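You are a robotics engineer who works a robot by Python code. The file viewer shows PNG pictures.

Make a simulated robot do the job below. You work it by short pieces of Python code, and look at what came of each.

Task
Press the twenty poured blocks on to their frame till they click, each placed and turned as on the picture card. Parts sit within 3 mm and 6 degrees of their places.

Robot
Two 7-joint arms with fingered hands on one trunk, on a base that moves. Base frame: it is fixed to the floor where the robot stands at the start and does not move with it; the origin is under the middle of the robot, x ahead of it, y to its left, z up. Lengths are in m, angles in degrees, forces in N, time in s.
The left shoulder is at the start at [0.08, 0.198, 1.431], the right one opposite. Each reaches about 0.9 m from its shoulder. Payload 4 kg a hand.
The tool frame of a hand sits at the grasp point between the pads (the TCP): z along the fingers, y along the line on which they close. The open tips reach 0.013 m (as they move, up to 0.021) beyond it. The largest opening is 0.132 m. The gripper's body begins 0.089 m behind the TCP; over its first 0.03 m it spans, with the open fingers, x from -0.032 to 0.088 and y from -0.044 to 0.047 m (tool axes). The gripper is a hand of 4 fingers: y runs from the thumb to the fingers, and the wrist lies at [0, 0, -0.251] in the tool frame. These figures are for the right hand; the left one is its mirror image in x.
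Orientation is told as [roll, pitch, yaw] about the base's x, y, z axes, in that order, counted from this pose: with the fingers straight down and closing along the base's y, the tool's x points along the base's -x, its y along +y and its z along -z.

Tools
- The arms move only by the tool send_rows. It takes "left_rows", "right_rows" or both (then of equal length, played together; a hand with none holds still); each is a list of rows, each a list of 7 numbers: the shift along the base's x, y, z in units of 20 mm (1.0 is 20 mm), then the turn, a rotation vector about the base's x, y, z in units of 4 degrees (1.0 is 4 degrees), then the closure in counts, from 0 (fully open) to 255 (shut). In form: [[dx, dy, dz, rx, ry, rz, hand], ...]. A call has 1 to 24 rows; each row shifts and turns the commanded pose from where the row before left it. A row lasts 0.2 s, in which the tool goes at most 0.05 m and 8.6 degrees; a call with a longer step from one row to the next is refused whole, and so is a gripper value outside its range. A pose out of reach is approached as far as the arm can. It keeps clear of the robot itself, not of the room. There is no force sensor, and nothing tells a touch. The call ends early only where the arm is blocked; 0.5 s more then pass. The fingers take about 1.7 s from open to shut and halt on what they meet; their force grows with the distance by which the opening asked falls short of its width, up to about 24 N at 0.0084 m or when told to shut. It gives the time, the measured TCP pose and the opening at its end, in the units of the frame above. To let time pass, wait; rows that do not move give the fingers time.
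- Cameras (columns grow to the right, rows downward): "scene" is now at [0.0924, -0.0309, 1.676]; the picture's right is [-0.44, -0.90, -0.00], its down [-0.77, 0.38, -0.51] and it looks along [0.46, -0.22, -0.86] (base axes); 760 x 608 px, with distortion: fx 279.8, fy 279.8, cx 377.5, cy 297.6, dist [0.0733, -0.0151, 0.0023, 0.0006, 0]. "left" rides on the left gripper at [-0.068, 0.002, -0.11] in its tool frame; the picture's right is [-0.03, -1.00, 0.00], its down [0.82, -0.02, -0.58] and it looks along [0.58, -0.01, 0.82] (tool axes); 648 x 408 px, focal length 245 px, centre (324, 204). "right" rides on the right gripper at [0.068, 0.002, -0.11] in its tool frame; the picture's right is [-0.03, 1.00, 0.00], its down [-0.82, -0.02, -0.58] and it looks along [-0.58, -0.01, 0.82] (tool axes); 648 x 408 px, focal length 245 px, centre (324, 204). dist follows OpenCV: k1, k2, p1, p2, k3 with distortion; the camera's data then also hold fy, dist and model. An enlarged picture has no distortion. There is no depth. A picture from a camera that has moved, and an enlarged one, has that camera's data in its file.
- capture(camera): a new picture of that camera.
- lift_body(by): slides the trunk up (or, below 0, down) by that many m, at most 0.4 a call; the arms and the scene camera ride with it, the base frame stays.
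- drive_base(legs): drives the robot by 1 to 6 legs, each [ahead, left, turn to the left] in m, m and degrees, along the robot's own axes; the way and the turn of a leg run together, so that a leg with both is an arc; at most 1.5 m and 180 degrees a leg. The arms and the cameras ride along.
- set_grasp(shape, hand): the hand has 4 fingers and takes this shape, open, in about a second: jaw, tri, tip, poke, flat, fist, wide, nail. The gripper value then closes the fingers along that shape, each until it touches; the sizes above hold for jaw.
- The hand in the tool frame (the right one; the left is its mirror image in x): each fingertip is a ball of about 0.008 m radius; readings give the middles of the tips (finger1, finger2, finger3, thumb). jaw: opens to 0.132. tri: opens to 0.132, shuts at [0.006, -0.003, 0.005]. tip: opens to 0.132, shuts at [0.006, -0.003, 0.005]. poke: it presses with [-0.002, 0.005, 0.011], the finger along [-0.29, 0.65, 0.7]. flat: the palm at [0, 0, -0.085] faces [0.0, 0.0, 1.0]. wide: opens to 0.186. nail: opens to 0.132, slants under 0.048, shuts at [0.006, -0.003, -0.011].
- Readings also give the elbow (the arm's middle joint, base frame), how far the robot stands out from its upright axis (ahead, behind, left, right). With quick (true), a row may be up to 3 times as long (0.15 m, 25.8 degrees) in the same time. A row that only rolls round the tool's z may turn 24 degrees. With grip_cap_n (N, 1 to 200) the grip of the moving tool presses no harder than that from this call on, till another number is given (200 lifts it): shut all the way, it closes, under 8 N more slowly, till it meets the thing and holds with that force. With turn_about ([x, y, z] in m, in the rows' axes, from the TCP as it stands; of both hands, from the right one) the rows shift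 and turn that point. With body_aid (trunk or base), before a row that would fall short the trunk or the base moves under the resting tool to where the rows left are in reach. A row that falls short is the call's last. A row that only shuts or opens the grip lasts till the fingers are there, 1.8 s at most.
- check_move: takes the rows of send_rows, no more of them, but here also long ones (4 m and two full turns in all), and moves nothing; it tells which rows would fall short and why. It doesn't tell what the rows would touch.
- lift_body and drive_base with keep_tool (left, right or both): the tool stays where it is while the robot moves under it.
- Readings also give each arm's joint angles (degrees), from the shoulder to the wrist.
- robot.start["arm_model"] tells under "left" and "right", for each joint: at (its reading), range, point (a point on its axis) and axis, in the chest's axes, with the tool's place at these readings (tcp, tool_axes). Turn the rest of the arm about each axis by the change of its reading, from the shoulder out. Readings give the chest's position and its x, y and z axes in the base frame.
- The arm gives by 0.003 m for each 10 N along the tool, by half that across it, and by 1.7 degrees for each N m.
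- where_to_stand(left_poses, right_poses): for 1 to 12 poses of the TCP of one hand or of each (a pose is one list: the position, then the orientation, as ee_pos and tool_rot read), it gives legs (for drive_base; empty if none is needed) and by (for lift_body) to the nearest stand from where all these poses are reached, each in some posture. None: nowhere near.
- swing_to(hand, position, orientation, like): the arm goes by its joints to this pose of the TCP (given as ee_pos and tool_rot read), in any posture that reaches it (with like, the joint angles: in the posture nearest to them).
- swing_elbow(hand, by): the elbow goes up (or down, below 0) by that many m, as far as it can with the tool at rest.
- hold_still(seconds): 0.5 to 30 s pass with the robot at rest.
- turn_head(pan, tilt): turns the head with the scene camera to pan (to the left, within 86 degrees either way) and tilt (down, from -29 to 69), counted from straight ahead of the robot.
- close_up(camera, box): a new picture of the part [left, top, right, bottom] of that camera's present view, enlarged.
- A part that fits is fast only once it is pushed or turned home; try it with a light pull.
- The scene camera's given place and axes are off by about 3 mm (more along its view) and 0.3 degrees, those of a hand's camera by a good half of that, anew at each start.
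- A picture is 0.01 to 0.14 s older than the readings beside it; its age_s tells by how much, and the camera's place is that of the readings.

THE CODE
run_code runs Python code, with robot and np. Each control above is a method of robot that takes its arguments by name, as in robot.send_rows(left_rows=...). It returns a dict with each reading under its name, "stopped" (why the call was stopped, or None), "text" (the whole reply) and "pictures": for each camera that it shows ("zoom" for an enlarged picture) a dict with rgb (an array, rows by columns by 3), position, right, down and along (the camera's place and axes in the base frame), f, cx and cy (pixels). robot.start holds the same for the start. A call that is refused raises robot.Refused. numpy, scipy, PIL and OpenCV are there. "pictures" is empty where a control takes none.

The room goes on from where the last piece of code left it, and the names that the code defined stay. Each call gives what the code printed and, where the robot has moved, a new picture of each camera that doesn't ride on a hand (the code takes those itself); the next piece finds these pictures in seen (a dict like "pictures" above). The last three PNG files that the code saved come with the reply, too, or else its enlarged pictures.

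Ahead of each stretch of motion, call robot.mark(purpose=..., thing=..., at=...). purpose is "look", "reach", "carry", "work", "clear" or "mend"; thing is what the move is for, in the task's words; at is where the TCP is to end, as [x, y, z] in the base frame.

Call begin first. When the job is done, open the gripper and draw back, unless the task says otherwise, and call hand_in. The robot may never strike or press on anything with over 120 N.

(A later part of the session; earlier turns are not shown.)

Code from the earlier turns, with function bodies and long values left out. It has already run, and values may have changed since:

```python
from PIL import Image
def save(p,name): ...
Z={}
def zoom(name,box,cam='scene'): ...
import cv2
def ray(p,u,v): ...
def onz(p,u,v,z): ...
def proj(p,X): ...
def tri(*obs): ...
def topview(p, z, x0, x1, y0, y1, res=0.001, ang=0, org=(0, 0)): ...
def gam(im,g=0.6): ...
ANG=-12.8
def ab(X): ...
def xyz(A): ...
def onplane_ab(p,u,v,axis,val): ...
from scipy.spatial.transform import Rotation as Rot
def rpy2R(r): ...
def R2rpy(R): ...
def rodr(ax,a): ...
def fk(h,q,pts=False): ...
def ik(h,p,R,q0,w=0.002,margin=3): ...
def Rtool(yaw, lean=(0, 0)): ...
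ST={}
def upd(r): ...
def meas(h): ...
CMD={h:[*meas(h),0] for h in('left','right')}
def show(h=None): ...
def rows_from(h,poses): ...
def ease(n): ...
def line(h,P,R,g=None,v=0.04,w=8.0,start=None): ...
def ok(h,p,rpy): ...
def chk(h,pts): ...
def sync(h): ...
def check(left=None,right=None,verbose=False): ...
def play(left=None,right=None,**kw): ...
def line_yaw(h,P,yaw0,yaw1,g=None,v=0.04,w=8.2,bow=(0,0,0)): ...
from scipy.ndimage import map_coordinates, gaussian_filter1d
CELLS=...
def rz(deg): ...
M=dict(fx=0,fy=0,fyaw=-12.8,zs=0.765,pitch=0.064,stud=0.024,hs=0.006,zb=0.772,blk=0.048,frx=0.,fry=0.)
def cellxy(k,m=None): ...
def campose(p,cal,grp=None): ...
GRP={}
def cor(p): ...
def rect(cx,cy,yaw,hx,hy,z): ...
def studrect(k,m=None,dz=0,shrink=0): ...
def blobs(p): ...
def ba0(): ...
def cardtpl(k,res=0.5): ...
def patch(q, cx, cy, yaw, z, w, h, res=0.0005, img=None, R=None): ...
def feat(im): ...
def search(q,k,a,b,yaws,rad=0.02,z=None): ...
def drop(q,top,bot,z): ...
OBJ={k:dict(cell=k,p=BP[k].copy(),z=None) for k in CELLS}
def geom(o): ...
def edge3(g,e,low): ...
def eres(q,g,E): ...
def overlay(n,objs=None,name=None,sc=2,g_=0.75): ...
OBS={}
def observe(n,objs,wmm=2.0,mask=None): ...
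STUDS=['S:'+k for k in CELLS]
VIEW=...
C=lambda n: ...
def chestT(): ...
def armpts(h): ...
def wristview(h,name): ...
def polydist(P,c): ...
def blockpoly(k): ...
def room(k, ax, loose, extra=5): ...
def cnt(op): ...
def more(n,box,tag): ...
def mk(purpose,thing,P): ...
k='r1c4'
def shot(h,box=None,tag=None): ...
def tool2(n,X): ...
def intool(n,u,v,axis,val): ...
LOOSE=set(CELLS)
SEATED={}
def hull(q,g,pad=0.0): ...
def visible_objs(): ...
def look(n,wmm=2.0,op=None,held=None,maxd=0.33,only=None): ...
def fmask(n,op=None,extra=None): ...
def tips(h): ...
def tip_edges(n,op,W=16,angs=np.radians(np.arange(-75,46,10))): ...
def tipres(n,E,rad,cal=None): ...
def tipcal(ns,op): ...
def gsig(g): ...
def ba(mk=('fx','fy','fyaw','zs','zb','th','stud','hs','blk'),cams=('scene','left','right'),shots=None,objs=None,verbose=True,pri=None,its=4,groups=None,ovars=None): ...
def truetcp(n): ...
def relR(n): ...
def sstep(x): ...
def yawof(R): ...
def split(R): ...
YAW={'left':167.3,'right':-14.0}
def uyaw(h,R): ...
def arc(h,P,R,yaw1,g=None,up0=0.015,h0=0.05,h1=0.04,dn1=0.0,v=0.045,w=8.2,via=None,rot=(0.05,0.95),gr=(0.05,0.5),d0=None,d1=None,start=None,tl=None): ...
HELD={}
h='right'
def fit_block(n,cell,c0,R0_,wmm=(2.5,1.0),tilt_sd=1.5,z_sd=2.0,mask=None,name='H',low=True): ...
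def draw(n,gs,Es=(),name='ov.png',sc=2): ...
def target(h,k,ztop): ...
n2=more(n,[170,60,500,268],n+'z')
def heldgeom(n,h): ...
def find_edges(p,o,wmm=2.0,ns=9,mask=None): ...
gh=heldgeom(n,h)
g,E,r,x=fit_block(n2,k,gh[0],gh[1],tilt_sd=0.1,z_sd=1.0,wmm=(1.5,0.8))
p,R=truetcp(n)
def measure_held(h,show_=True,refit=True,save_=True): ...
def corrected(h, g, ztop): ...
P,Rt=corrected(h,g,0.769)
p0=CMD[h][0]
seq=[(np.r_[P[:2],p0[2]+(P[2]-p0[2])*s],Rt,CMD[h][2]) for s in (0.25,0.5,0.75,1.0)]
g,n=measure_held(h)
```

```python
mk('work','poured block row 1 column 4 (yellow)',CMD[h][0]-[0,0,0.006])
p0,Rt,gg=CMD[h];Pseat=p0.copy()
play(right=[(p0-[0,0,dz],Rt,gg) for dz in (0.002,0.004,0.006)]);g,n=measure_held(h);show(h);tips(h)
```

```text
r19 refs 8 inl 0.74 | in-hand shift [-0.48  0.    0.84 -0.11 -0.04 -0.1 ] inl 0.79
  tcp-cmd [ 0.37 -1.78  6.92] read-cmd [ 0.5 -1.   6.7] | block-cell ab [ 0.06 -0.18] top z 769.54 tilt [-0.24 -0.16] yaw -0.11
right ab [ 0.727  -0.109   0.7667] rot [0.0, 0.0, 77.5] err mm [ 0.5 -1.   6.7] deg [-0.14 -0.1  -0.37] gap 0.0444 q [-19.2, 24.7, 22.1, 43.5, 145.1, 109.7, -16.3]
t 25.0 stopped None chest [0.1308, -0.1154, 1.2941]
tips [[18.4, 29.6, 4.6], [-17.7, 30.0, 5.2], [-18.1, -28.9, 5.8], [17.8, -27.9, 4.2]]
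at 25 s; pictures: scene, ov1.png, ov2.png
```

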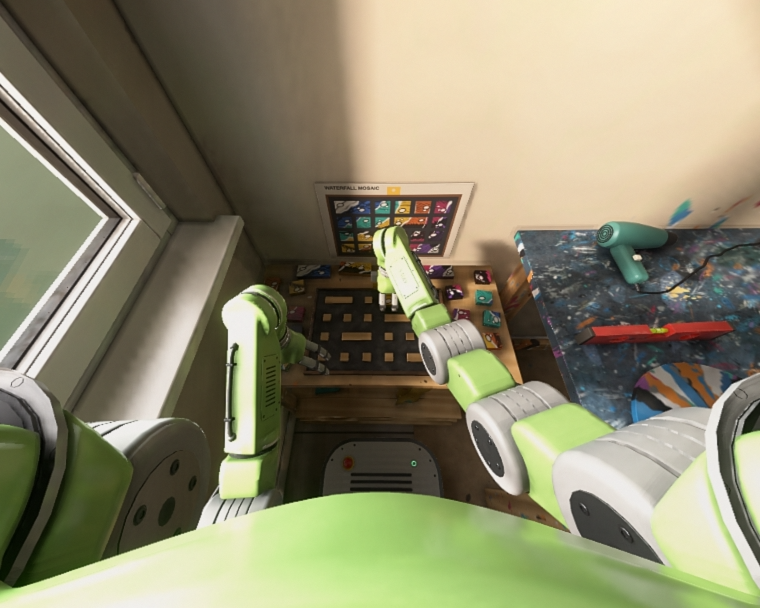

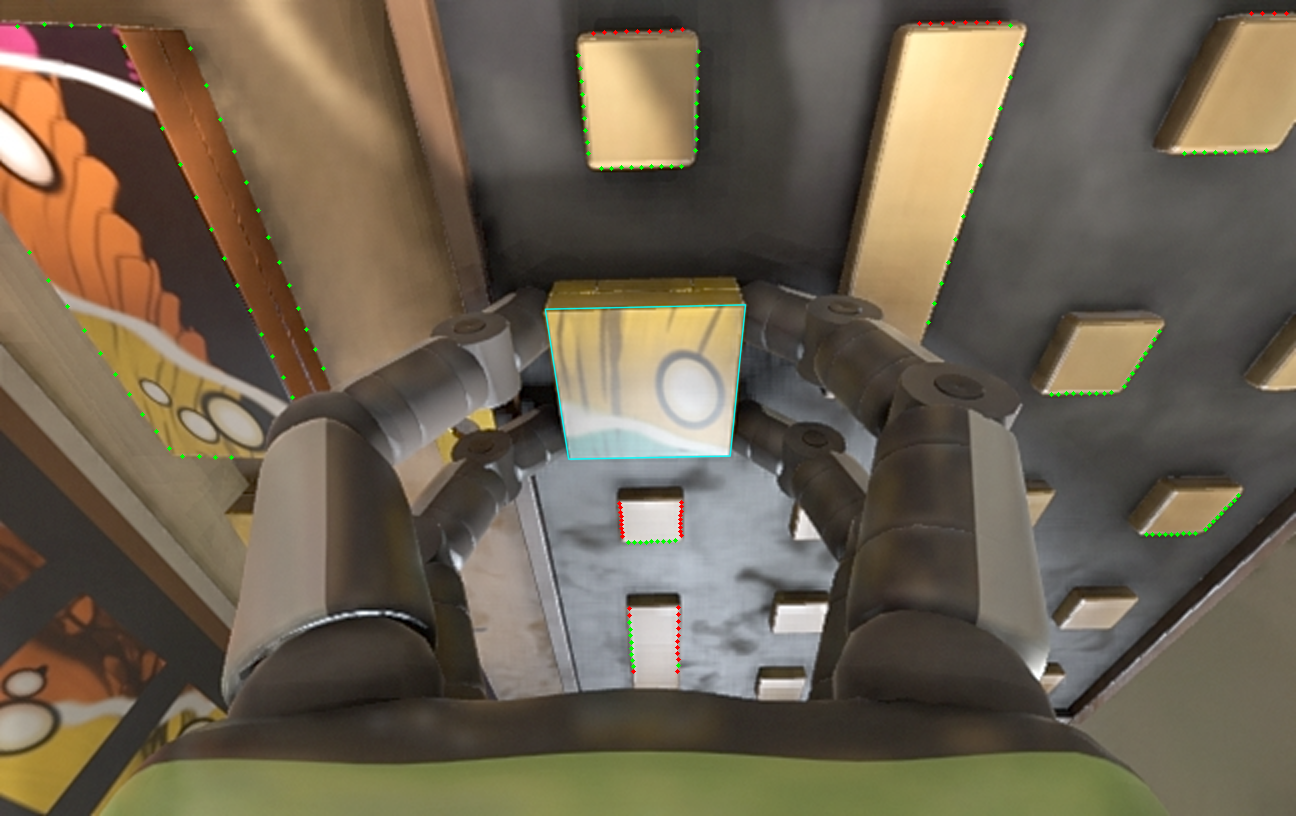

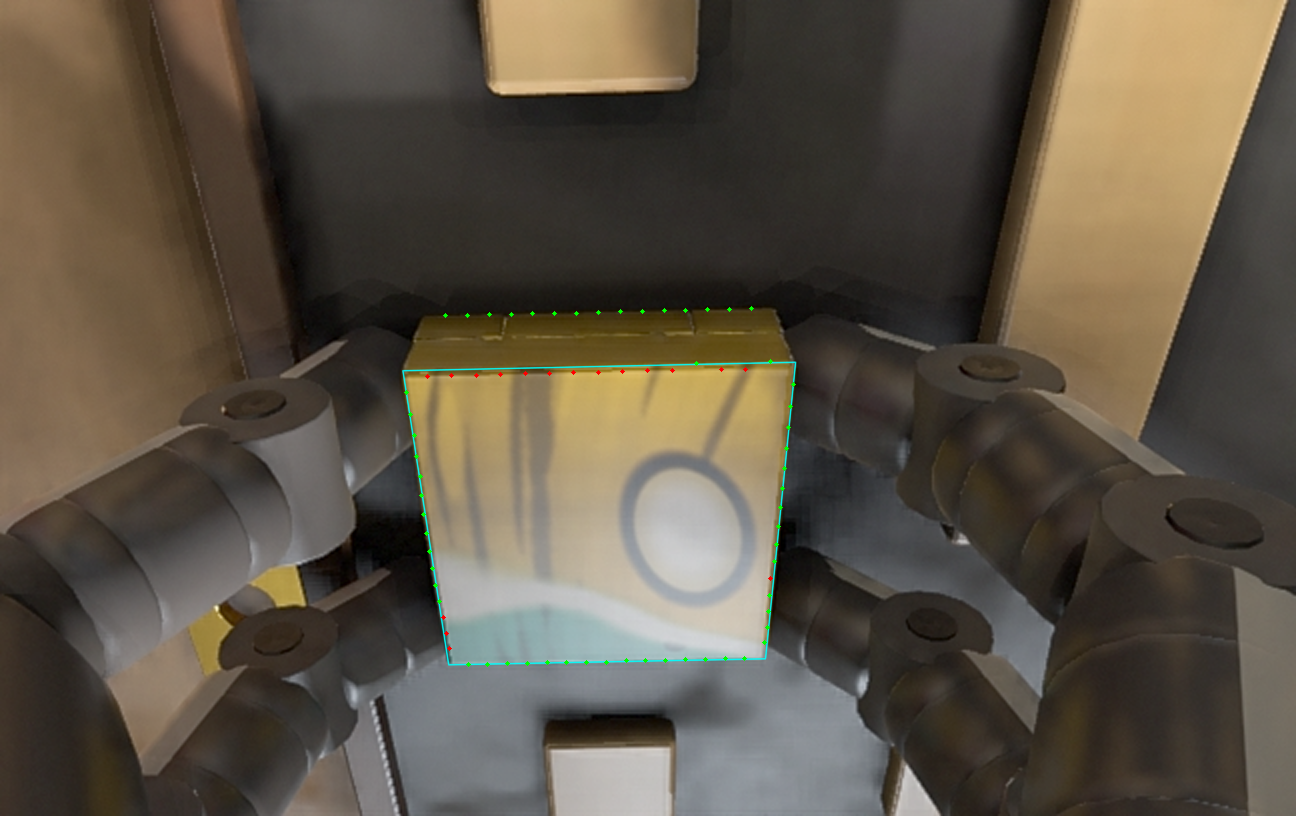

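```python
p0,Rt,gg=CMD[h]
mk('work','poured block row 1 column 4 (yellow)',p0+[0,0,0.0095])
play(right=[(p0+[0,0,dz],Rt,gg) for dz in (0.005,0.008,0.0095)]);g,n=measure_held(h,save_=False);show(h);tips(h)
```

```text
r20 refs 8 inl 0.74 | in-hand shift [ 0.47  0.08 -0.75 -0.12  0.03  0.06] inl 0.75
  tcp-cmd [-0.63 -1.58  1.69] read-cmd [-0.2  0.5  2.2] | block-cell ab [-0.51 -0.03] top z 773.06 tilt [-0.34 -0.11] yaw 0.01
right ab [ 0.726  -0.1077  0.7717] rot [0.1, 0.1, 77.5] err mm [-0.2  0.5  2.2] deg [-0.22  0.02 -0.37] gap 0.0441 q [-19.2, 23.6, 23.4, 44.4, 144.3, 111.3, -17.1]
t 26.0 stopped None chest [0.132, -0.1151, 1.2942]
tips [[17.4, 29.6, 4.4], [-18.3, 28.5, 4.9], [-18.1, -28.9, 5.8], [17.8, -29.2, 5.5]]
at 26 s; pictures: scene, 152_zoom.png
```

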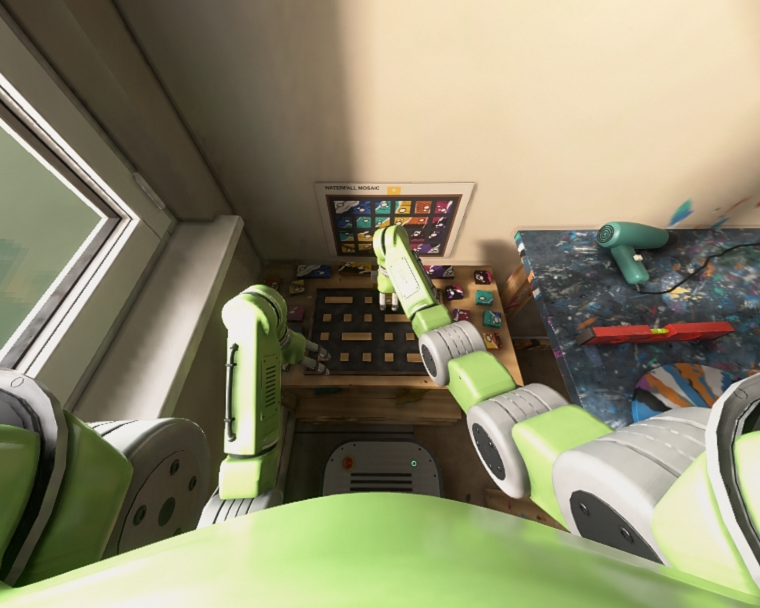

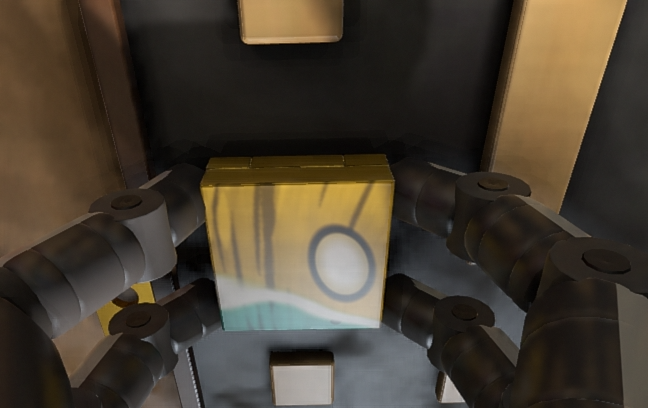

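```python
na=more('r20',[295,225,355,275],'r20s');Image.fromarray(gam(Z[na]['rgb'],0.6)).save('a.png')
q=cor(Z[na]);c=cellxy('r1c3');im=cv2.resize(gam(Z[na]['rgb'],0.6),None,fx=2,fy=2,interpolation=cv2.INTER_CUBIC)
for dz in [0,6,8,10]:
    Pp=c+np.array([[0.012,-0.012,0],[-0.012,-0.012,0]])@rz(M['fyaw']).T+[0,0,M['zs']-dz*1e-3];uv=((proj(q,Pp)+.5)*2).astype(int)
    cv2.line(im,tuple(map(int,uv[0])),tuple(map(int,(uv[0]*2+uv[1])//3)),(0,255,255),1);cv2.putText(im,str(dz),(int(uv[0][0])-40,int(uv[0][1])),0,0.5,(0,255,255))
Image.fromarray(im).save('a.png')
z=zoom('rimz',[395,360,455,390]);z['cam']='scene';z['grp']='sx';Image.fromarray(gam(z['rgb'],0.6)).save('b.png')
q=cor(Z['ra1']);print(q['position'])
Image.fromarray(gam(cv2.resize(Z['r11']['rgb'][90:260,480:648],None,fx=5,fy=5,interpolation=cv2.INTER_CUBIC),0.8)).save('c.png')
```

```text
[ 0.314  -0.468   0.9646]
at 26 s; pictures: rimz.png, b.png, c.png
```

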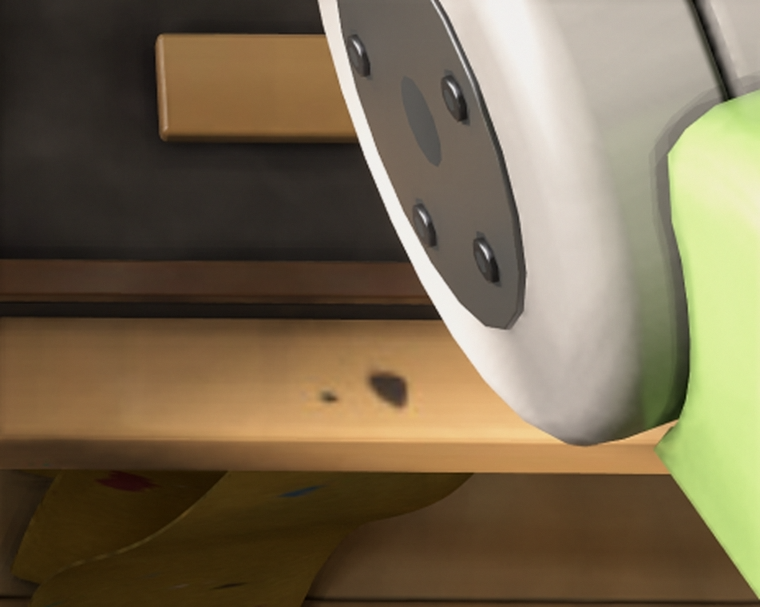

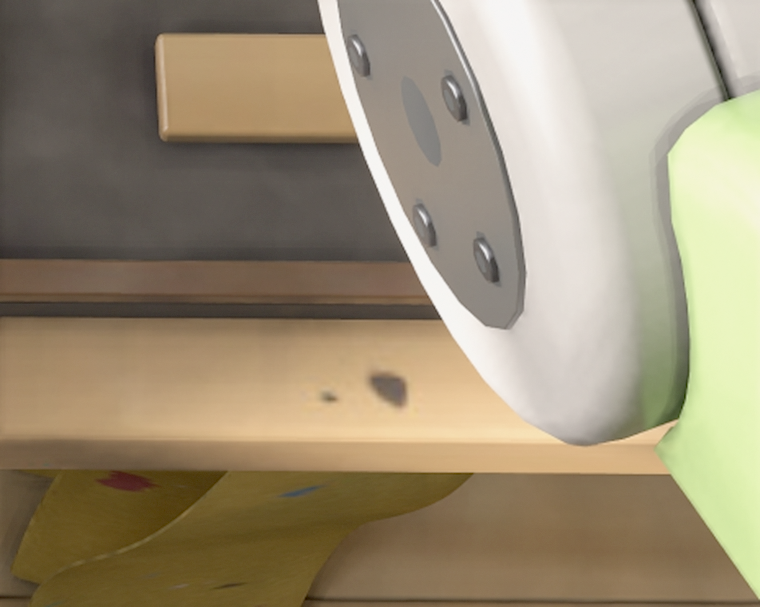

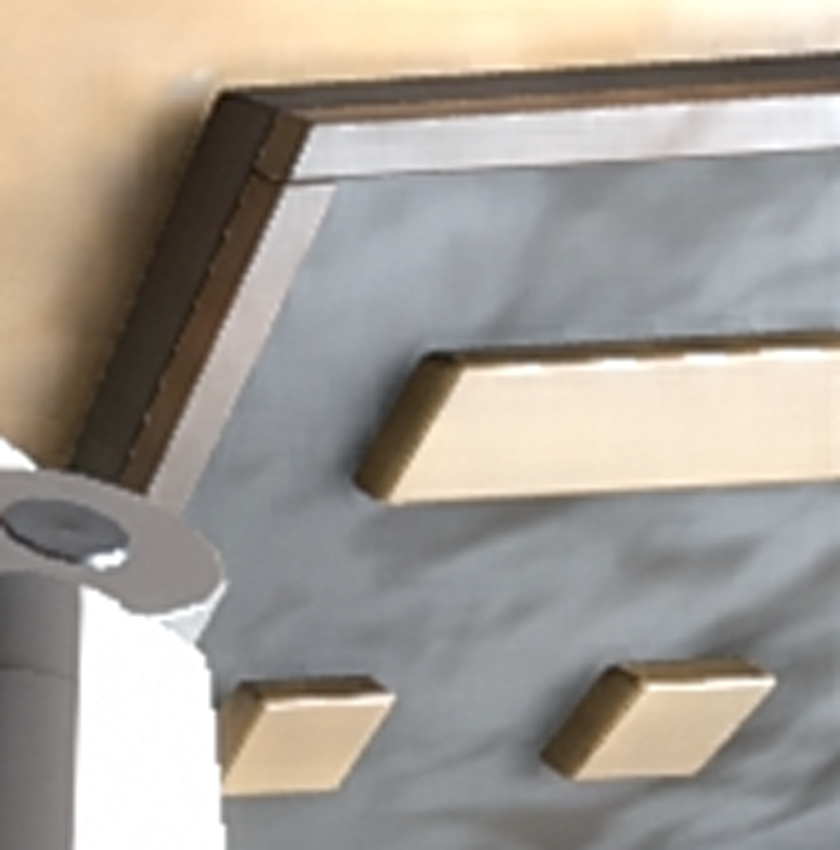

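View /workdir/runs/start0/a.png

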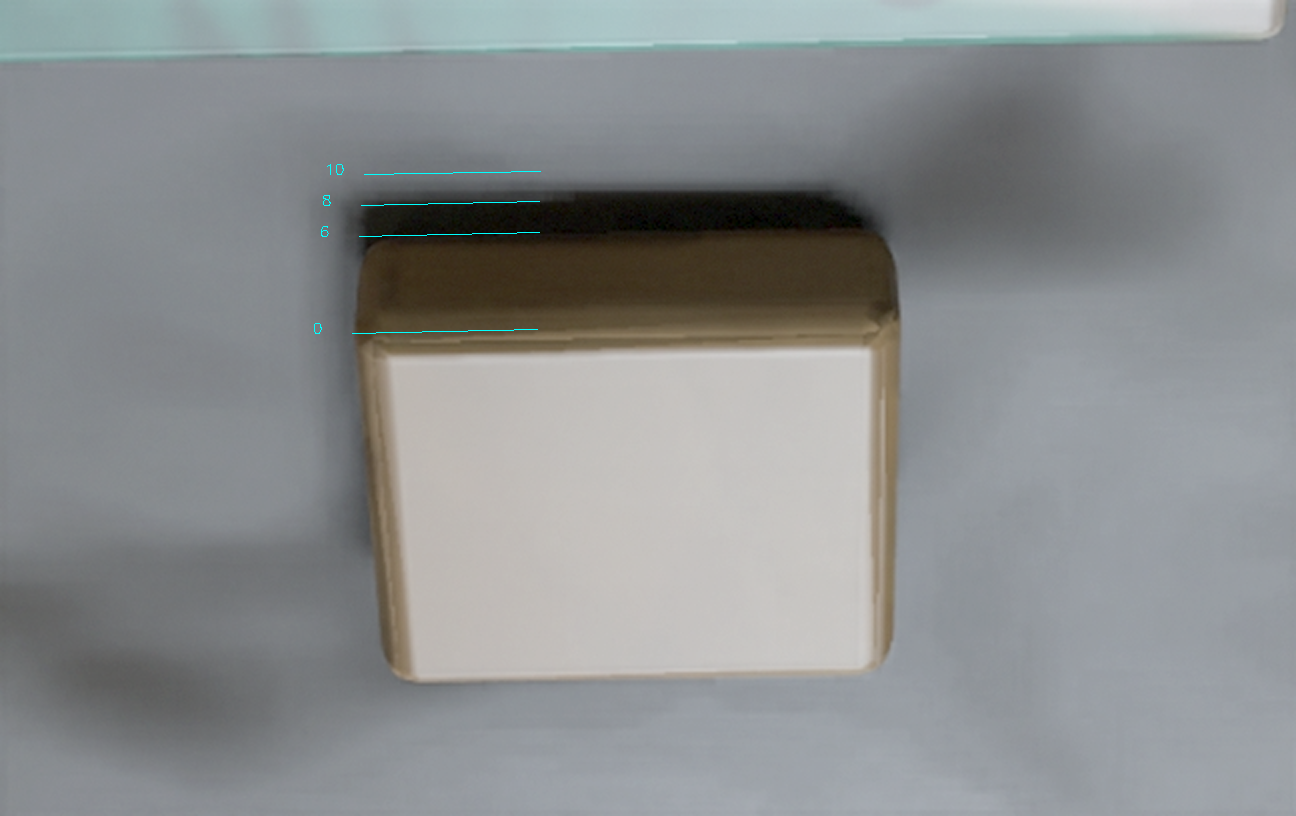

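```python
q=cor(Z['r11'])
def px(u,v): return (480+(u+.5)/5-.5,90+(v+.5)/5-.5)
def zat(q,uv,Rm,org,axis,val):
    o,d=ray(q,*uv);o=(o-org)@Rm;d=d@Rm;return o+d*(val-o[axis])/d[axis]
Rm=rz(M['fyaw']);org=np.array([M['fx'],M['fy'],0])
for nm,uv in [('table/board',(127,320)),('board/rim',(182,330)),('rim top',(218,335))]:
    print(nm,zat(q,px(*uv),Rm,org,1,-0.208))
print('stud foot',zat(q,px(388,420),Rm,org,1,-0.172),'table z',M['zb']-0.018)
```

```text
table/board [-0.1089 -0.208   0.7404]
board/rim [-0.1122 -0.208   0.7515]
rim top [-0.1144 -0.208   0.758 ]
stud foot [-0.0961 -0.172   0.7532] table z 0.7394339717409987
at 26 s; pictures: none, as the robot has not moved
```

```python
P,Rt=corrected(h,g,0.7795)
mk('work','poured block row 1 column 4 (yellow)',P)
play(right=line(h,P,Rt,v=0.006));g,n=measure_held(h,save_=False)
P,Rt=corrected(h,g,0.7795)
mk('work','poured block row 1 column 4 (yellow)',P-[0,0,0.02])
for zt_ in [0.7735,0.7718,0.7703,0.7688]:
    print('aim',zt_)
    play(right=line(h,P+[0,0,zt_-0.7795],Rt,v=0.006));g,n=measure_held(h,save_=False)
Image.fromarray(Z[n+'z']['rgb']).save('a.png')
```

```text
r21 refs 9 inl 0.74 | in-hand shift [-0.07 -0.03  0.13 -0.06  0.02 -0.03] inl 0.69
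  tcp-cmd [-0.06 -1.59  1.5 ] read-cmd [-1.1 -0.9  0.6] | block-cell ab [0.5  0.08] top z 779.44 tilt [-0.4  -0.03] yaw -0.09
aim 0.7735
r22 refs 8 inl 0.74 | in-hand shift [ 0.03  0.04 -0.04 -0.13  0.03 -0.04] inl 0.72
  tcp-cmd [ 0.42 -1.87  1.94] read-cmd [ 0.7 -0.6  1.9] | block-cell ab [ 0.55 -0.12] top z 773.90 tilt [-0.62  0.08] yaw -0.09
aim 0.7718
r23 refs 8 inl 0.74 | in-hand shift [ 0.    0.06  0.   -0.16  0.03  0.01] inl 0.73
  tcp-cmd [ 0.44 -1.71  1.68] read-cmd [ 0.9 -0.2  2.6] | block-cell ab [0.52 0.09] top z 771.94 tilt [-0.76  0.05] yaw -0.09
aim 0.7703
r24 refs 8 inl 0.73 | in-hand shift [ 0.01 -0.    0.09 -0.13  0.01  0.02] inl 0.73
  tcp-cmd [ 0.18 -1.67  1.98] read-cmd [ 0.4 -0.8  1.3] | block-cell ab [0.26 0.07] top z 770.83 tilt [-0.88  0.03] yaw -0.06
aim 0.7688
r25 refs 8 inl 0.71 | in-hand shift [ 0.03  0.54 -0.3  -0.25  0.04  0.14] inl 0.79
  tcp-cmd [-0.04 -1.63  2.18] read-cmd [-0.2 -0.3  2.9] | block-cell ab [-0.05  0.59] top z 769.23 tilt [-1.1  -0.09] yaw 0.09
at 29 s; pictures: scene, a.png
```

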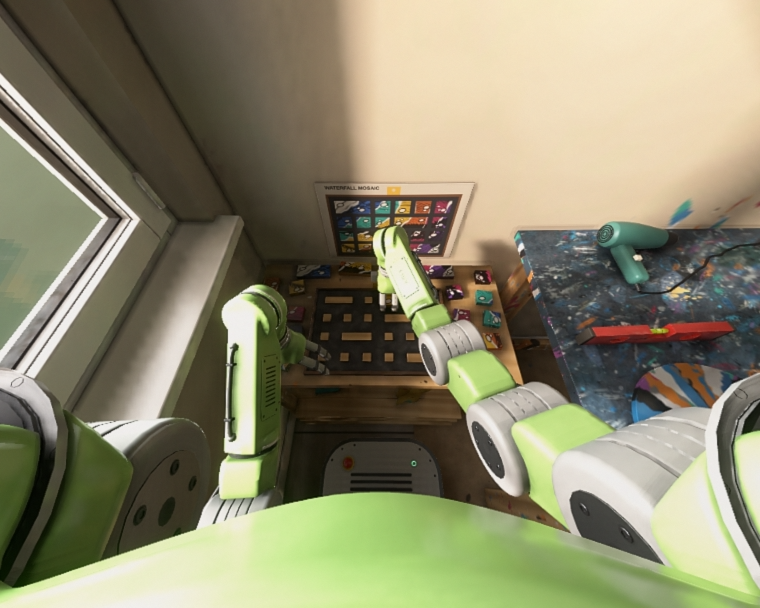

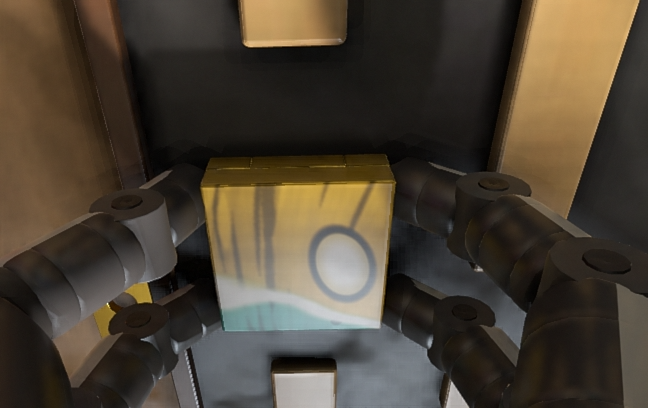

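```python
HELD[h]['R']=truetcp(n)[1].T@rz(Rot.from_matrix(g[1]).as_euler('xyz',degrees=True)[2])
p0,Rt,gg=CMD[h];Pseat=p0+[0,0,0.0006]
mk('work','poured block row 1 column 4 (yellow)',Pseat-[0,0,0.011])
play(right=[(Pseat-[0,0,dz],Rt,gg) for dz in (0.004,0.008,0.011,0.011)]);g,n=measure_held(h,refit=False,save_=False);tips(h)
Image.fromarray(Z[n+'z']['rgb']).save('a.png')
mk('work','poured block row 1 column 4 (yellow)',Pseat+[0,0,0.0016])
play(right=[(Pseat+[0,0,dz],Rt,gg) for dz in (-0.005,0.0,0.0016)]);g,n=measure_held(h,refit=False,save_=False);tips(h)
Image.fromarray(Z[n+'z']['rgb']).save('b.png')
```

```text
r26 refs 8 inl 0.74 | in-hand shift [-1.03 -0.72  1.72 -0.08 -0.02 -0.23] inl 0.81
  tcp-cmd [ 0.91 -1.72 11.16] read-cmd [ 0.7  0.1 10.7] | block-cell ab [ 0.04 -0.21] top z 769.54 tilt [-0.04 -0.22] yaw -0.24
tips [[18.2, 30.2, 4.7], [-18.7, 30.0, 5.0], [-17.7, -28.2, 3.5], [19.0, -27.5, 4.4]]
r27 refs 8 inl 0.73 | in-hand shift [-0.35 -0.65  0.41 -0.12 -0.03 -0.16] inl 0.79
  tcp-cmd [ 0.27 -1.75 -0.12] read-cmd [-1.  -0.3  0.2] | block-cell ab [ 0.08 -0.16] top z 769.53 tilt [-0.23  0.01] yaw -0.09
tips [[18.2, 30.2, 4.7], [-18.4, 28.6, 4.7], [-18.5, -29.0, 5.0], [18.6, -29.2, 3.9]]
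at 31 s; pictures: scene, a.png, b.png
```

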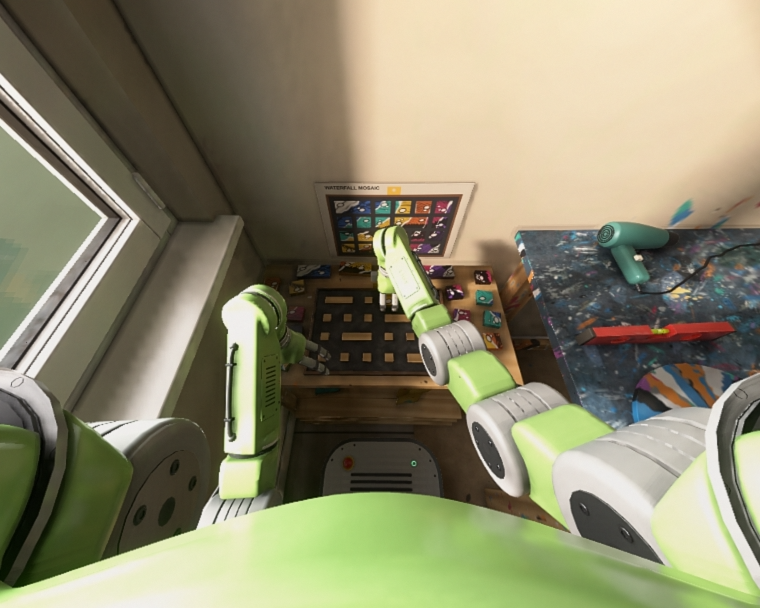

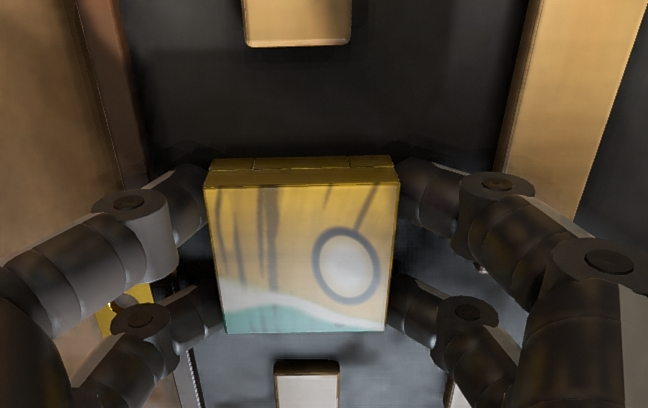

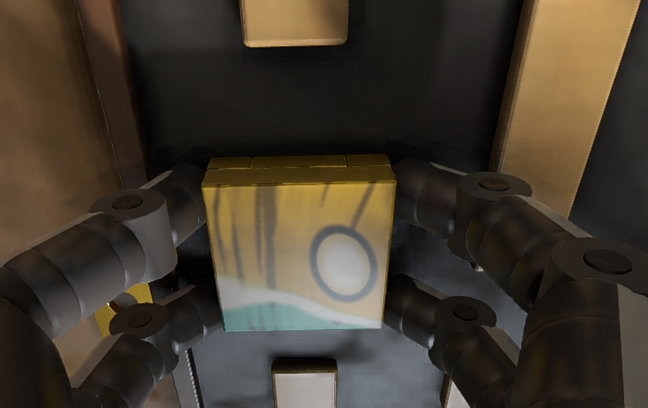

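```python
M['zseat']=0.7695
def register(k,g):
    OBJ['P:'+k]=dict(cell=k,p=np.array([g[0][0],g[0][1],Rot.from_matrix(g[1]).as_euler('xyz',degrees=True)[2]]),z='zseat',low=False);SEATED[k]=True
register(k,g);HELD.pop(h)
Z['right_a']['cam']='right';Z['right_a']['grp']='r2'
def bz(q,uv):
    o,d=ray(q,*uv);o=ab(o);d=ab(d);return o[1:],d[1:]/np.linalg.norm(d[1:])
def cross2(a,b):
    t=np.linalg.solve(np.c_[a[1],-b[1]],b[0]-a[0]);return a[0]+t[0]*a[1]
Image.fromarray(gam(cv2.resize(Z['right_a']['rgb'][:408,:240],None,fx=3,fy=3,interpolation=cv2.INTER_CUBIC),0.7)).save('a.png')
z=zoom('bz',[490,220,600,400]);z['cam']='scene';z['grp']='sx';Image.fromarray(z['rgb']).save('b.png')
```

```text
at 31 s; pictures: a.png, bz.png, b.png
```

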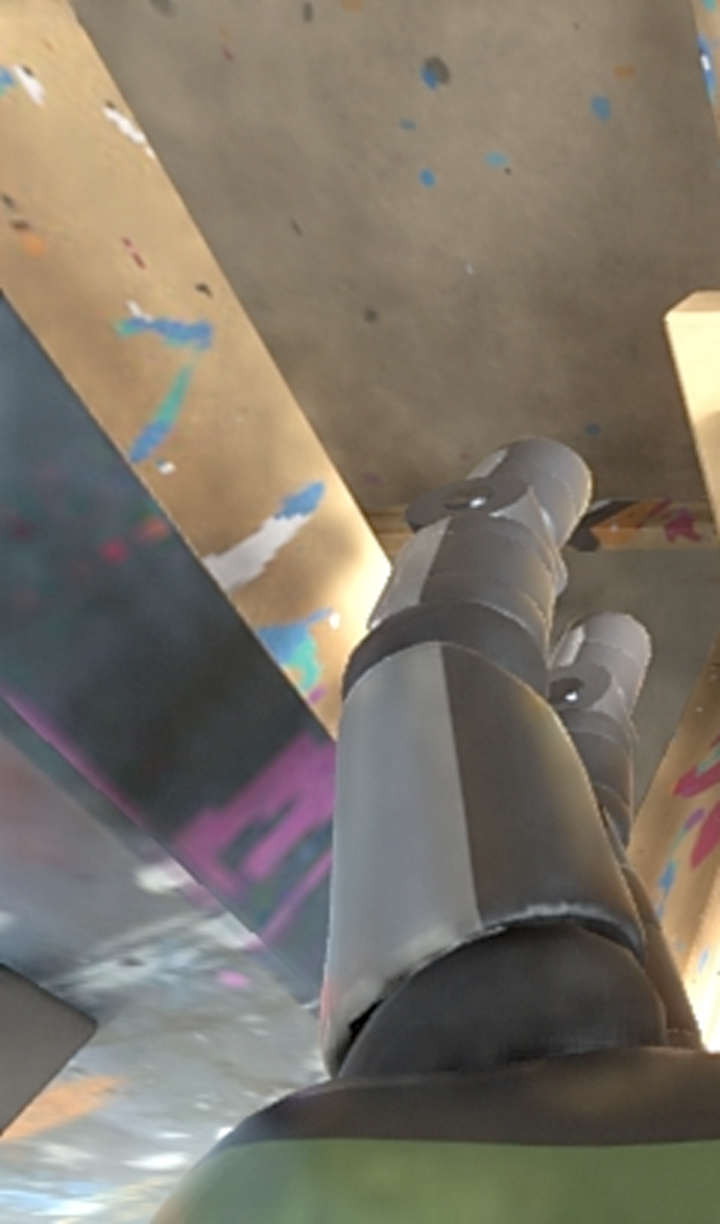

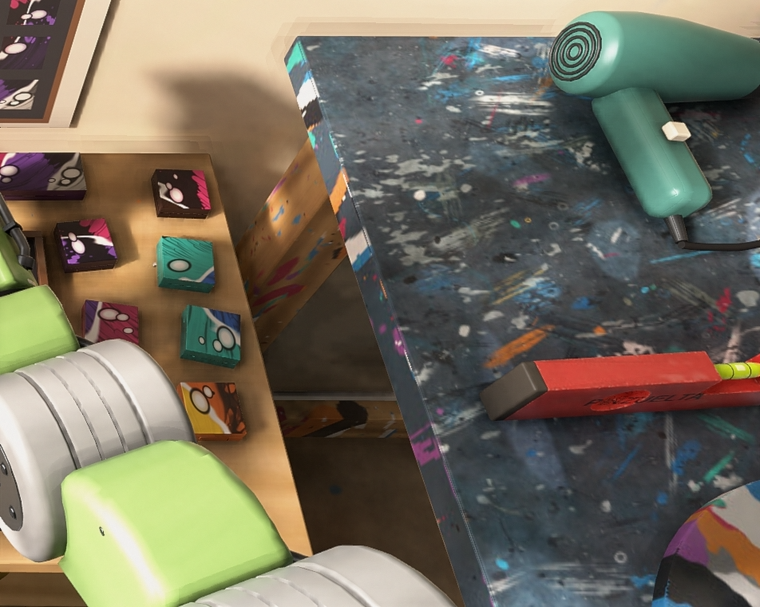

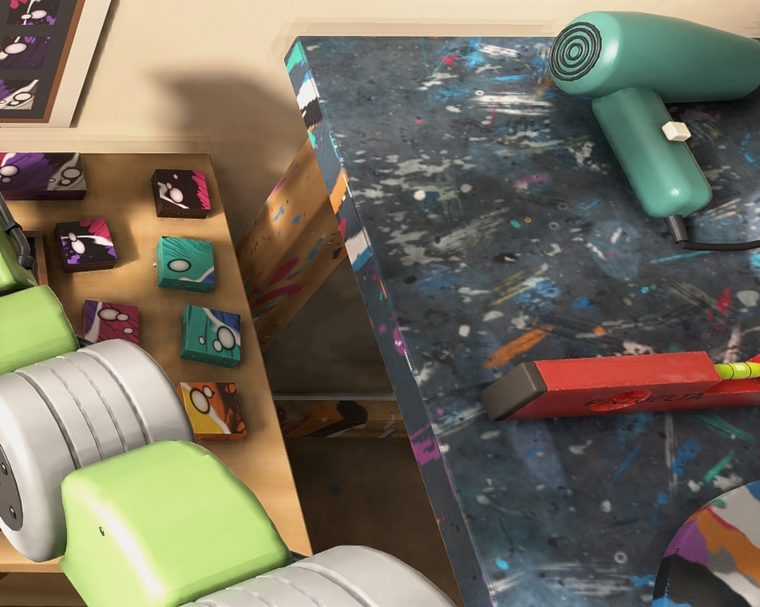

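```python
qa=cor(Z['right_a']);qb=cor(Z['bz'])
print('bench top edge b,z',cross2(bz(qa,(150/3,840/3)),bz(qb,(440,450))),'lower edge',cross2(bz(qa,(200/3,557/3)),bz(qb,(412,445))))
print('apron lower edge if b=-0.53',onplane_ab(qa,250/3,330/3,1,-0.53))
def sdbox(P,lo,hi):
    d=np.maximum(np.array(lo)-P,P-np.array(hi));return np.linalg.norm(np.maximum(d,0),axis=-1)+np.minimum(d.max(-1),0)
ENV={'back wall':([0.902,-2,0],[2,2,3]),'left wall':([-1,0.342,0],[2,1,1.02]),'sill':([-1,0.284,0.975],[0.84,1,1.02]),'bench':([-0.2,-2,0.86],[0.9,-0.495,0.915]),'apron':([-0.2,-2,0.74],[0.9,-0.515,0.9])}
def handballs(h,op):
    m=1 if h=='right' else -1;yt=op/2+0.008;B=[]
    for x in(0.018,-0.018):
        for s in(1,-1):
            B+=[([x,s*yt,0.005],0.008),([x,s*(0.0455+(yt-0.037)*0.66),-0.02],0.012),([x,s*(0.049+(yt-0.037)*0.3),-0.055],0.0145),([x*0.8,s*0.03,-0.1],0.018)]
    B+=[([m*0.068,s*0.008,z],0.022) for s in(1,-1) for z in(-0.108,-0.125)]+[([0,0,-0.15],0.04),([0,0,-0.2],0.045),([0,0,-0.251],0.053)]
    return np.array([b[0] for b in B]),np.array([b[1] for b in B])
def clearance(h,seq):
    out={}
    for P,R,g in seq:
        C_,r=handballs(h,max(0.132*(1-g/255),0.042));X=ab(P+C_@R.T)
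        for nm,(lo,hi) in ENV.items(): out[nm]=min(out.get(nm,9),(sdbox(X,lo,hi)-r).min())
    return {k:round(v*1000) for k,v in out.items() if v<0.03}
NAME={'r1c12':'long white-blue','r1c3':'teal-blue','r1c4':'yellow','r1c5':'orange','r1c6':'pink','r2c1':'blue','r2c2':'teal','r2c3':'teal-yellow','r2c45':'long yellow-orange','r2c6':'pink-black','r3c1':'teal-black','r3c23':'long yellow-black','r3c4':'black-orange','r3c5':'black-pink','r3c6':'dark purple','r4c1':'dark yellow','r4c2':'yellow-orange','r4c3':'orange-white','r4c4':'pink-orange','r4c56':'long pink-purple'}
def thing(k): return 'poured block, %s (row %d)'%(NAME[k],CELLS[k][0])
PLAN={}
def grasp_pose(k,ytab,lean=(0,0),depth=0.005,off=(0,0),g=None):
    # ytab: wanted tool yaw in table axes; lean: wrist displaced toward (tool-x-direction given in table a,b) in degrees
    c=geom(k)[0] if g is None else g[0];by=OBJ[k]['p'][2] if g is None else Rot.from_matrix(g[1]).as_euler('xyz',degrees=True)[2]
    y=ytab+ANG;y=y+((by-y+45)%90-45)
    l=xyz([lean[0],lean[1],0]);R=Rot.from_rotvec(np.radians([-l[1],l[0],0])).as_matrix()@rpy2R([0,0,y])
    mid=c-[0,0,depth]+xyz([off[0],off[1],0]);return mid-R[:,2]*0.005,R,y
def opening(k,extra=0.008): return (0.048 if CELLS[k][2]==1 else 0.112)+extra
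def plan_reach(h,k,ytab,lean=(0,0),depth=0.005,off=(0,0),hov=0.03,extra=0.008,**kw):
    P,R,y=grasp_pose(k,ytab,lean,depth,off);PLAN[h]=dict(k=k,ytab=ytab,lean=lean,depth=depth,off=off,extra=extra,y=y)
    a=dict(up0=0.012,h0=0.04,h1=0.025);a.update(kw)
    seq,y1=arc(h,P+[0,0,hov],R,y,g=cnt(opening(k,extra)),**a)
    print(k,'rows',len(seq),'clear',clearance(h,seq+[(P,R,seq[-1][2])]),'zmax %.3f'%max(s[0][2] for s in seq),'reach',check(**{h:seq+[(P,R,seq[-1][2])]}))
    return seq,y1
def do_reach(h,seq,y1,other=None):
    k=PLAN[h]['k'];mk('reach',thing(k),grasp_pose(k,PLAN[h]['ytab'],PLAN[h]['lean'],PLAN[h]['depth'],PLAN[h]['off'])[0])
    play(**{h:seq},**(other or {}));YAW[h]=y1
def aim(h,save_=True):
    pl=PLAN[h];k=pl['k'];op=opening(k,pl['extra']);n=shot(h);n2=more(n,[170,30,500,238] if CELLS[k][2]==1 else [110,10,540,280],n+'z')
    for w in (2.8,1.2):
        u=look(n,op=op,wmm=w);look(n2,op=op,wmm=w);ba(mk=(),cams=(),shots=[n,n2],objs=[],verbose=False,its=5)
    g0=geom(k);g,E,r,x=fit_block(n2,k,g0[0],g0[1],tilt_sd=0.02,z_sd=0.3,wmm=(2.0,0.8),mask=fmask(n2,op))
    p,R=truetcp(n);P,Rg,y=grasp_pose(k,pl['ytab'],pl['lean'],pl['depth'],pl['off'],g)
    ey=(split(R)[1]-split(CMD[h][1])[1]+180)%360-180
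    pl['P']=P-(p-CMD[h][0]);pl['R']=rz(-ey)@Rg;pl['g']=g;pl['Ptrue']=P;pl['Rtrue']=Rg
    print(n,k,'refs',len(u),'grp',GRP[n][:3].round(1),'block shift',x[[0,1,2,5]].round(2),'inl %.2f of %d'%(np.mean(np.abs(r)<1.2),len(r)),'tcp-cmd',((p-CMD[h][0])*1000).round(1),'yaw err %.2f'%ey)
    if save_: draw(n,[g],[(E_,eres(cor(Z[n]),geom(o),E_)) for (nn,o),E_ in OBS.items() if nn==n],'ov0.png',sc=1)
    return np.mean(np.abs(r)<1.2)>0.55 and np.abs(x[:2]).max()<2.0
def do_grasp(h):
    pl=PLAN[h];k=pl['k'];mk('reach',thing(k),pl['P']);p0=CMD[h][0];P=pl['P'];g0=CMD[h][2]
    seq=[(np.r_[p0[:2]+(P-p0)[:2]*min(1,s*2.2),p0[2]+(P-p0)[2]*s],pl['R'],g0) for s in (0.33,0.66,0.9,1.0)]
    w=0.048 if CELLS[k][2]==1 else 0.112
    seq.append((P,pl['R'],cnt(w-0.0088)));play(**{h:seq})
    gap=ST[h+'_finger_gap'];print('gap',gap,'read-cmd',((meas(h)[0]-CMD[h][0])*1000).round(1))
    assert w-0.008<gap<w+0.001,'grip looks wrong'
    g=pl['g'];HELD[h]=dict(k=k,t=(g[0]-pl['Ptrue'])@pl['Rtrue'],R=pl['Rtrue'].T@g[1]);LOOSE.discard(k)
    # how it really lies in the hand
    n=shot(h,[170,60,500,268] if CELLS[k][2]==1 else [110,40,540,310]);gh=heldgeom(n,h)
    g2,E,r,x=fit_block(n,k,gh[0],gh[1],tilt_sd=0.1,z_sd=1.0,wmm=(2.5,0.8));p,R=truetcp(n)
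    HELD[h]['t']=(g2[0]-p)@R;HELD[h]['R']=R.T@rz(x[5])@gh[1];print('in hand',(HELD[h]['t']*1000).round(1),'shift',x.round(1),'inl %.2f'%np.mean(np.abs(r)<1.2))
    pl['Epic']=(n,g2,E,r)
def plan_carry(h,**kw):
    k=HELD[h]['k'];P,Rt=target(h,k,M['zs']+0.018+0.0035)
    turn=(OBJ[k]['p'][2]-M['fyaw']+180)%360-180;y=kw.pop('y',None);y=YAW[h]-turn if y is None else y+ANG
    a=dict(up0=0.012,h0=0.05,h1=0.018,dn1=0.012);a.update(kw)
    seq,y1=arc(h,P,Rt,y,**a)
    print('carry rows',len(seq),'yaw',round(YAW[h]-ANG),'->',round(y1-ANG),'clear',clearance(h,seq),'zmax %.3f'%max(s[0][2] for s in seq),'reach',check(**{h:seq}))
    return seq,y1
def do_carry(h,seq,y1):
    mk('carry',thing(HELD[h]['k']),seq[-1][0]);play(**{h:seq});YAW[h]=y1
def mh(h,save_=False,update=False):
    g,n=measure_held(h,refit=False,save_=save_)
    if update:
        p,R=truetcp(n);gh=heldgeom(n,h);dy=(Rot.from_matrix(g[1]@gh[1].T).as_euler('xyz',degrees=True))[2]
        HELD[h]['t']=(g[0]-p)@R;HELD[h]['R']=R.T@rz(dy)@gh[1]
    return g,n
def do_insert(h,g):
    k=HELD[h]['k'];P,Rt=corrected(h,g,M['zseat']);mk('work',thing(k),P);p0=CMD[h][0];gg=CMD[h][2]
    seq=[(np.r_[P[:2],p0[2]+(P[2]-p0[2])*s],Rt,gg) for s in (0.08,0.35,0.7,1.0)]
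    play(**{h:seq});e=(meas(h)[0]-CMD[h][0])*1000;print('inserted: read-cmd',e.round(1));return e[2]
def do_press(h,press=0.0115,pull=0.0018):
    k=HELD[h]['k'];P,Rt,gg=CMD[h];mk('work',thing(k),P)
    play(**{h:[(P+[0,0,dz],Rt,gg) for dz in (-press*0.4,-press*0.8,-press,-press,-press,-press*0.4,0,pull)]})
def do_release(h,extra=0.008):
    k=HELD[h]['k'];P,Rt,gg=CMD[h];mk('clear',thing(k),P)
    play(**{h:[(P,Rt,cnt(opening(k,extra)))]});HELD.pop(h)
HELD['right']=dict(k='r1c4')
g0=CMD['right'][2];CMD['right'][2]=cnt(0.056)
seq,y1=plan_reach('right','r1c3',-13);CMD['right'][2]=g0
```

```text
bench top edge b,z [-0.5042  0.8986] lower edge [-0.5058  0.8677]
apron lower edge if b=-0.53 [ 0.4457 -0.53    0.813 ]
r1c3 rows 16 clear {'bench': 8, 'apron': 20} zmax 0.808 reach True
at 31 s; pictures: scene
```

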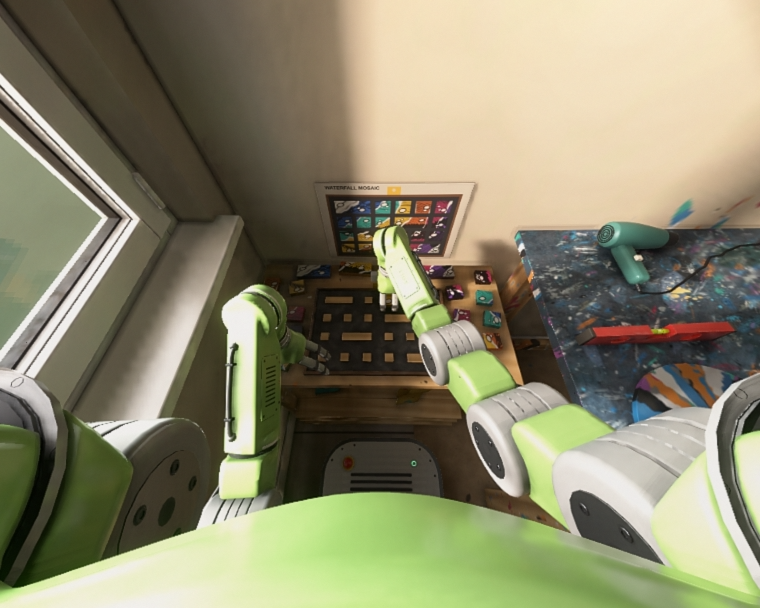

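```python
ENV['bench']=([-0.2,-2,0.863],[0.9,-0.501,0.905])
do_release('right')
seq,y1=plan_reach('right','r1c3',-13);do_reach('right',seq,y1)
ok_=aim('right');print(ok_)
z=zoom('chk',[350,275,430,335]);z['cam']='scene';z['grp']='s2';draw('chk',[geom('P:r1c4')],name='chk.png',sc=1)
```

```text
r1c3 rows 16 clear {'bench': 14, 'apron': 20} zmax 0.808 reach True
r28 r1c3 refs 8 grp [-0.2 -0.2 -0.2] block shift [ 0.05  0.05 -0.08  0.06] inl 0.99 of 75 tcp-cmd [-0.3 -0.  -0.1] yaw err -0.17
True
at 36 s; pictures: scene, ov0.png, chk.png
```

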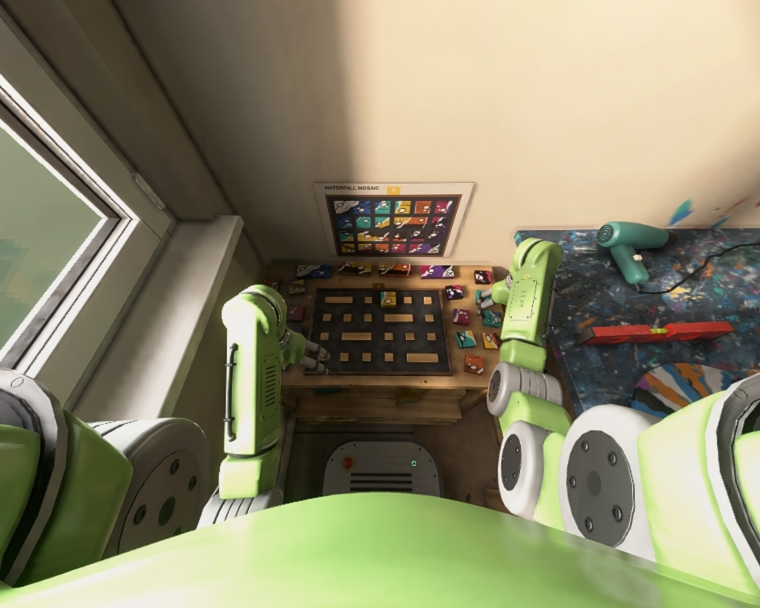

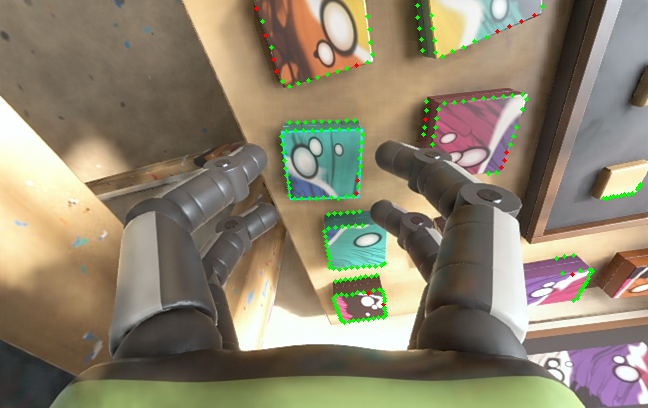

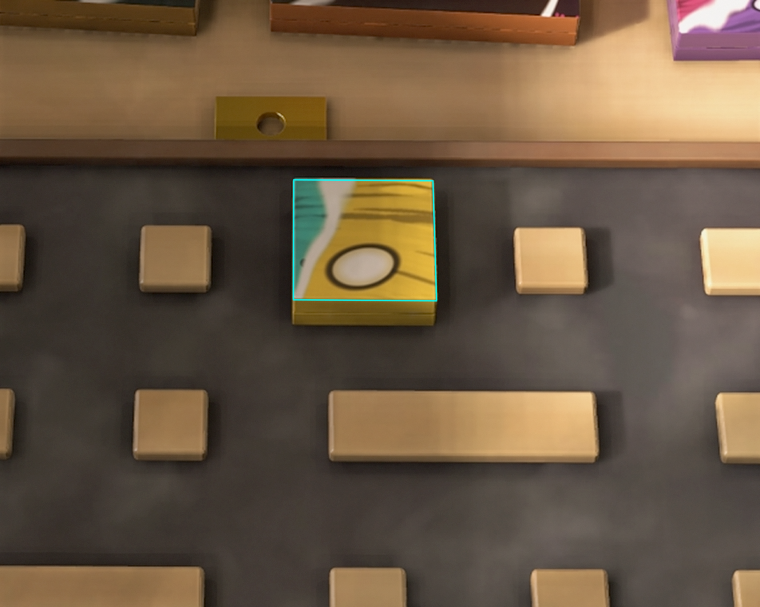

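```python
h='right';do_grasp(h)
seq,y1=plan_carry(h);do_carry(h,seq,y1)
g,n=mh(h,save_=True,update=True)
```

```text
gap 0.0438 read-cmd [ 0.1 -0.5  0.8]
in hand [ 0.2 -0.1  0. ] shift [-0.2  0.  -0.  -0.  -0.   0.5] inl 0.89
carry rows 17 yaw -13 -> 90 clear {'bench': 21, 'apron': 22} zmax 0.807 reach True
r30 refs 9 inl 0.78 | in-hand shift [ 0.66  0.28 -0.94 -0.04  0.03  0.2 ] inl 0.77
  tcp-cmd [-0.6  -1.06  0.5 ] read-cmd [-0.6  0.3  0.5] | block-cell ab [ 0.23 -0.74] top z 780.09 tilt [0.04 0.02] yaw -0.11
at 43 s; pictures: scene, ov1.png, ov2.png
```

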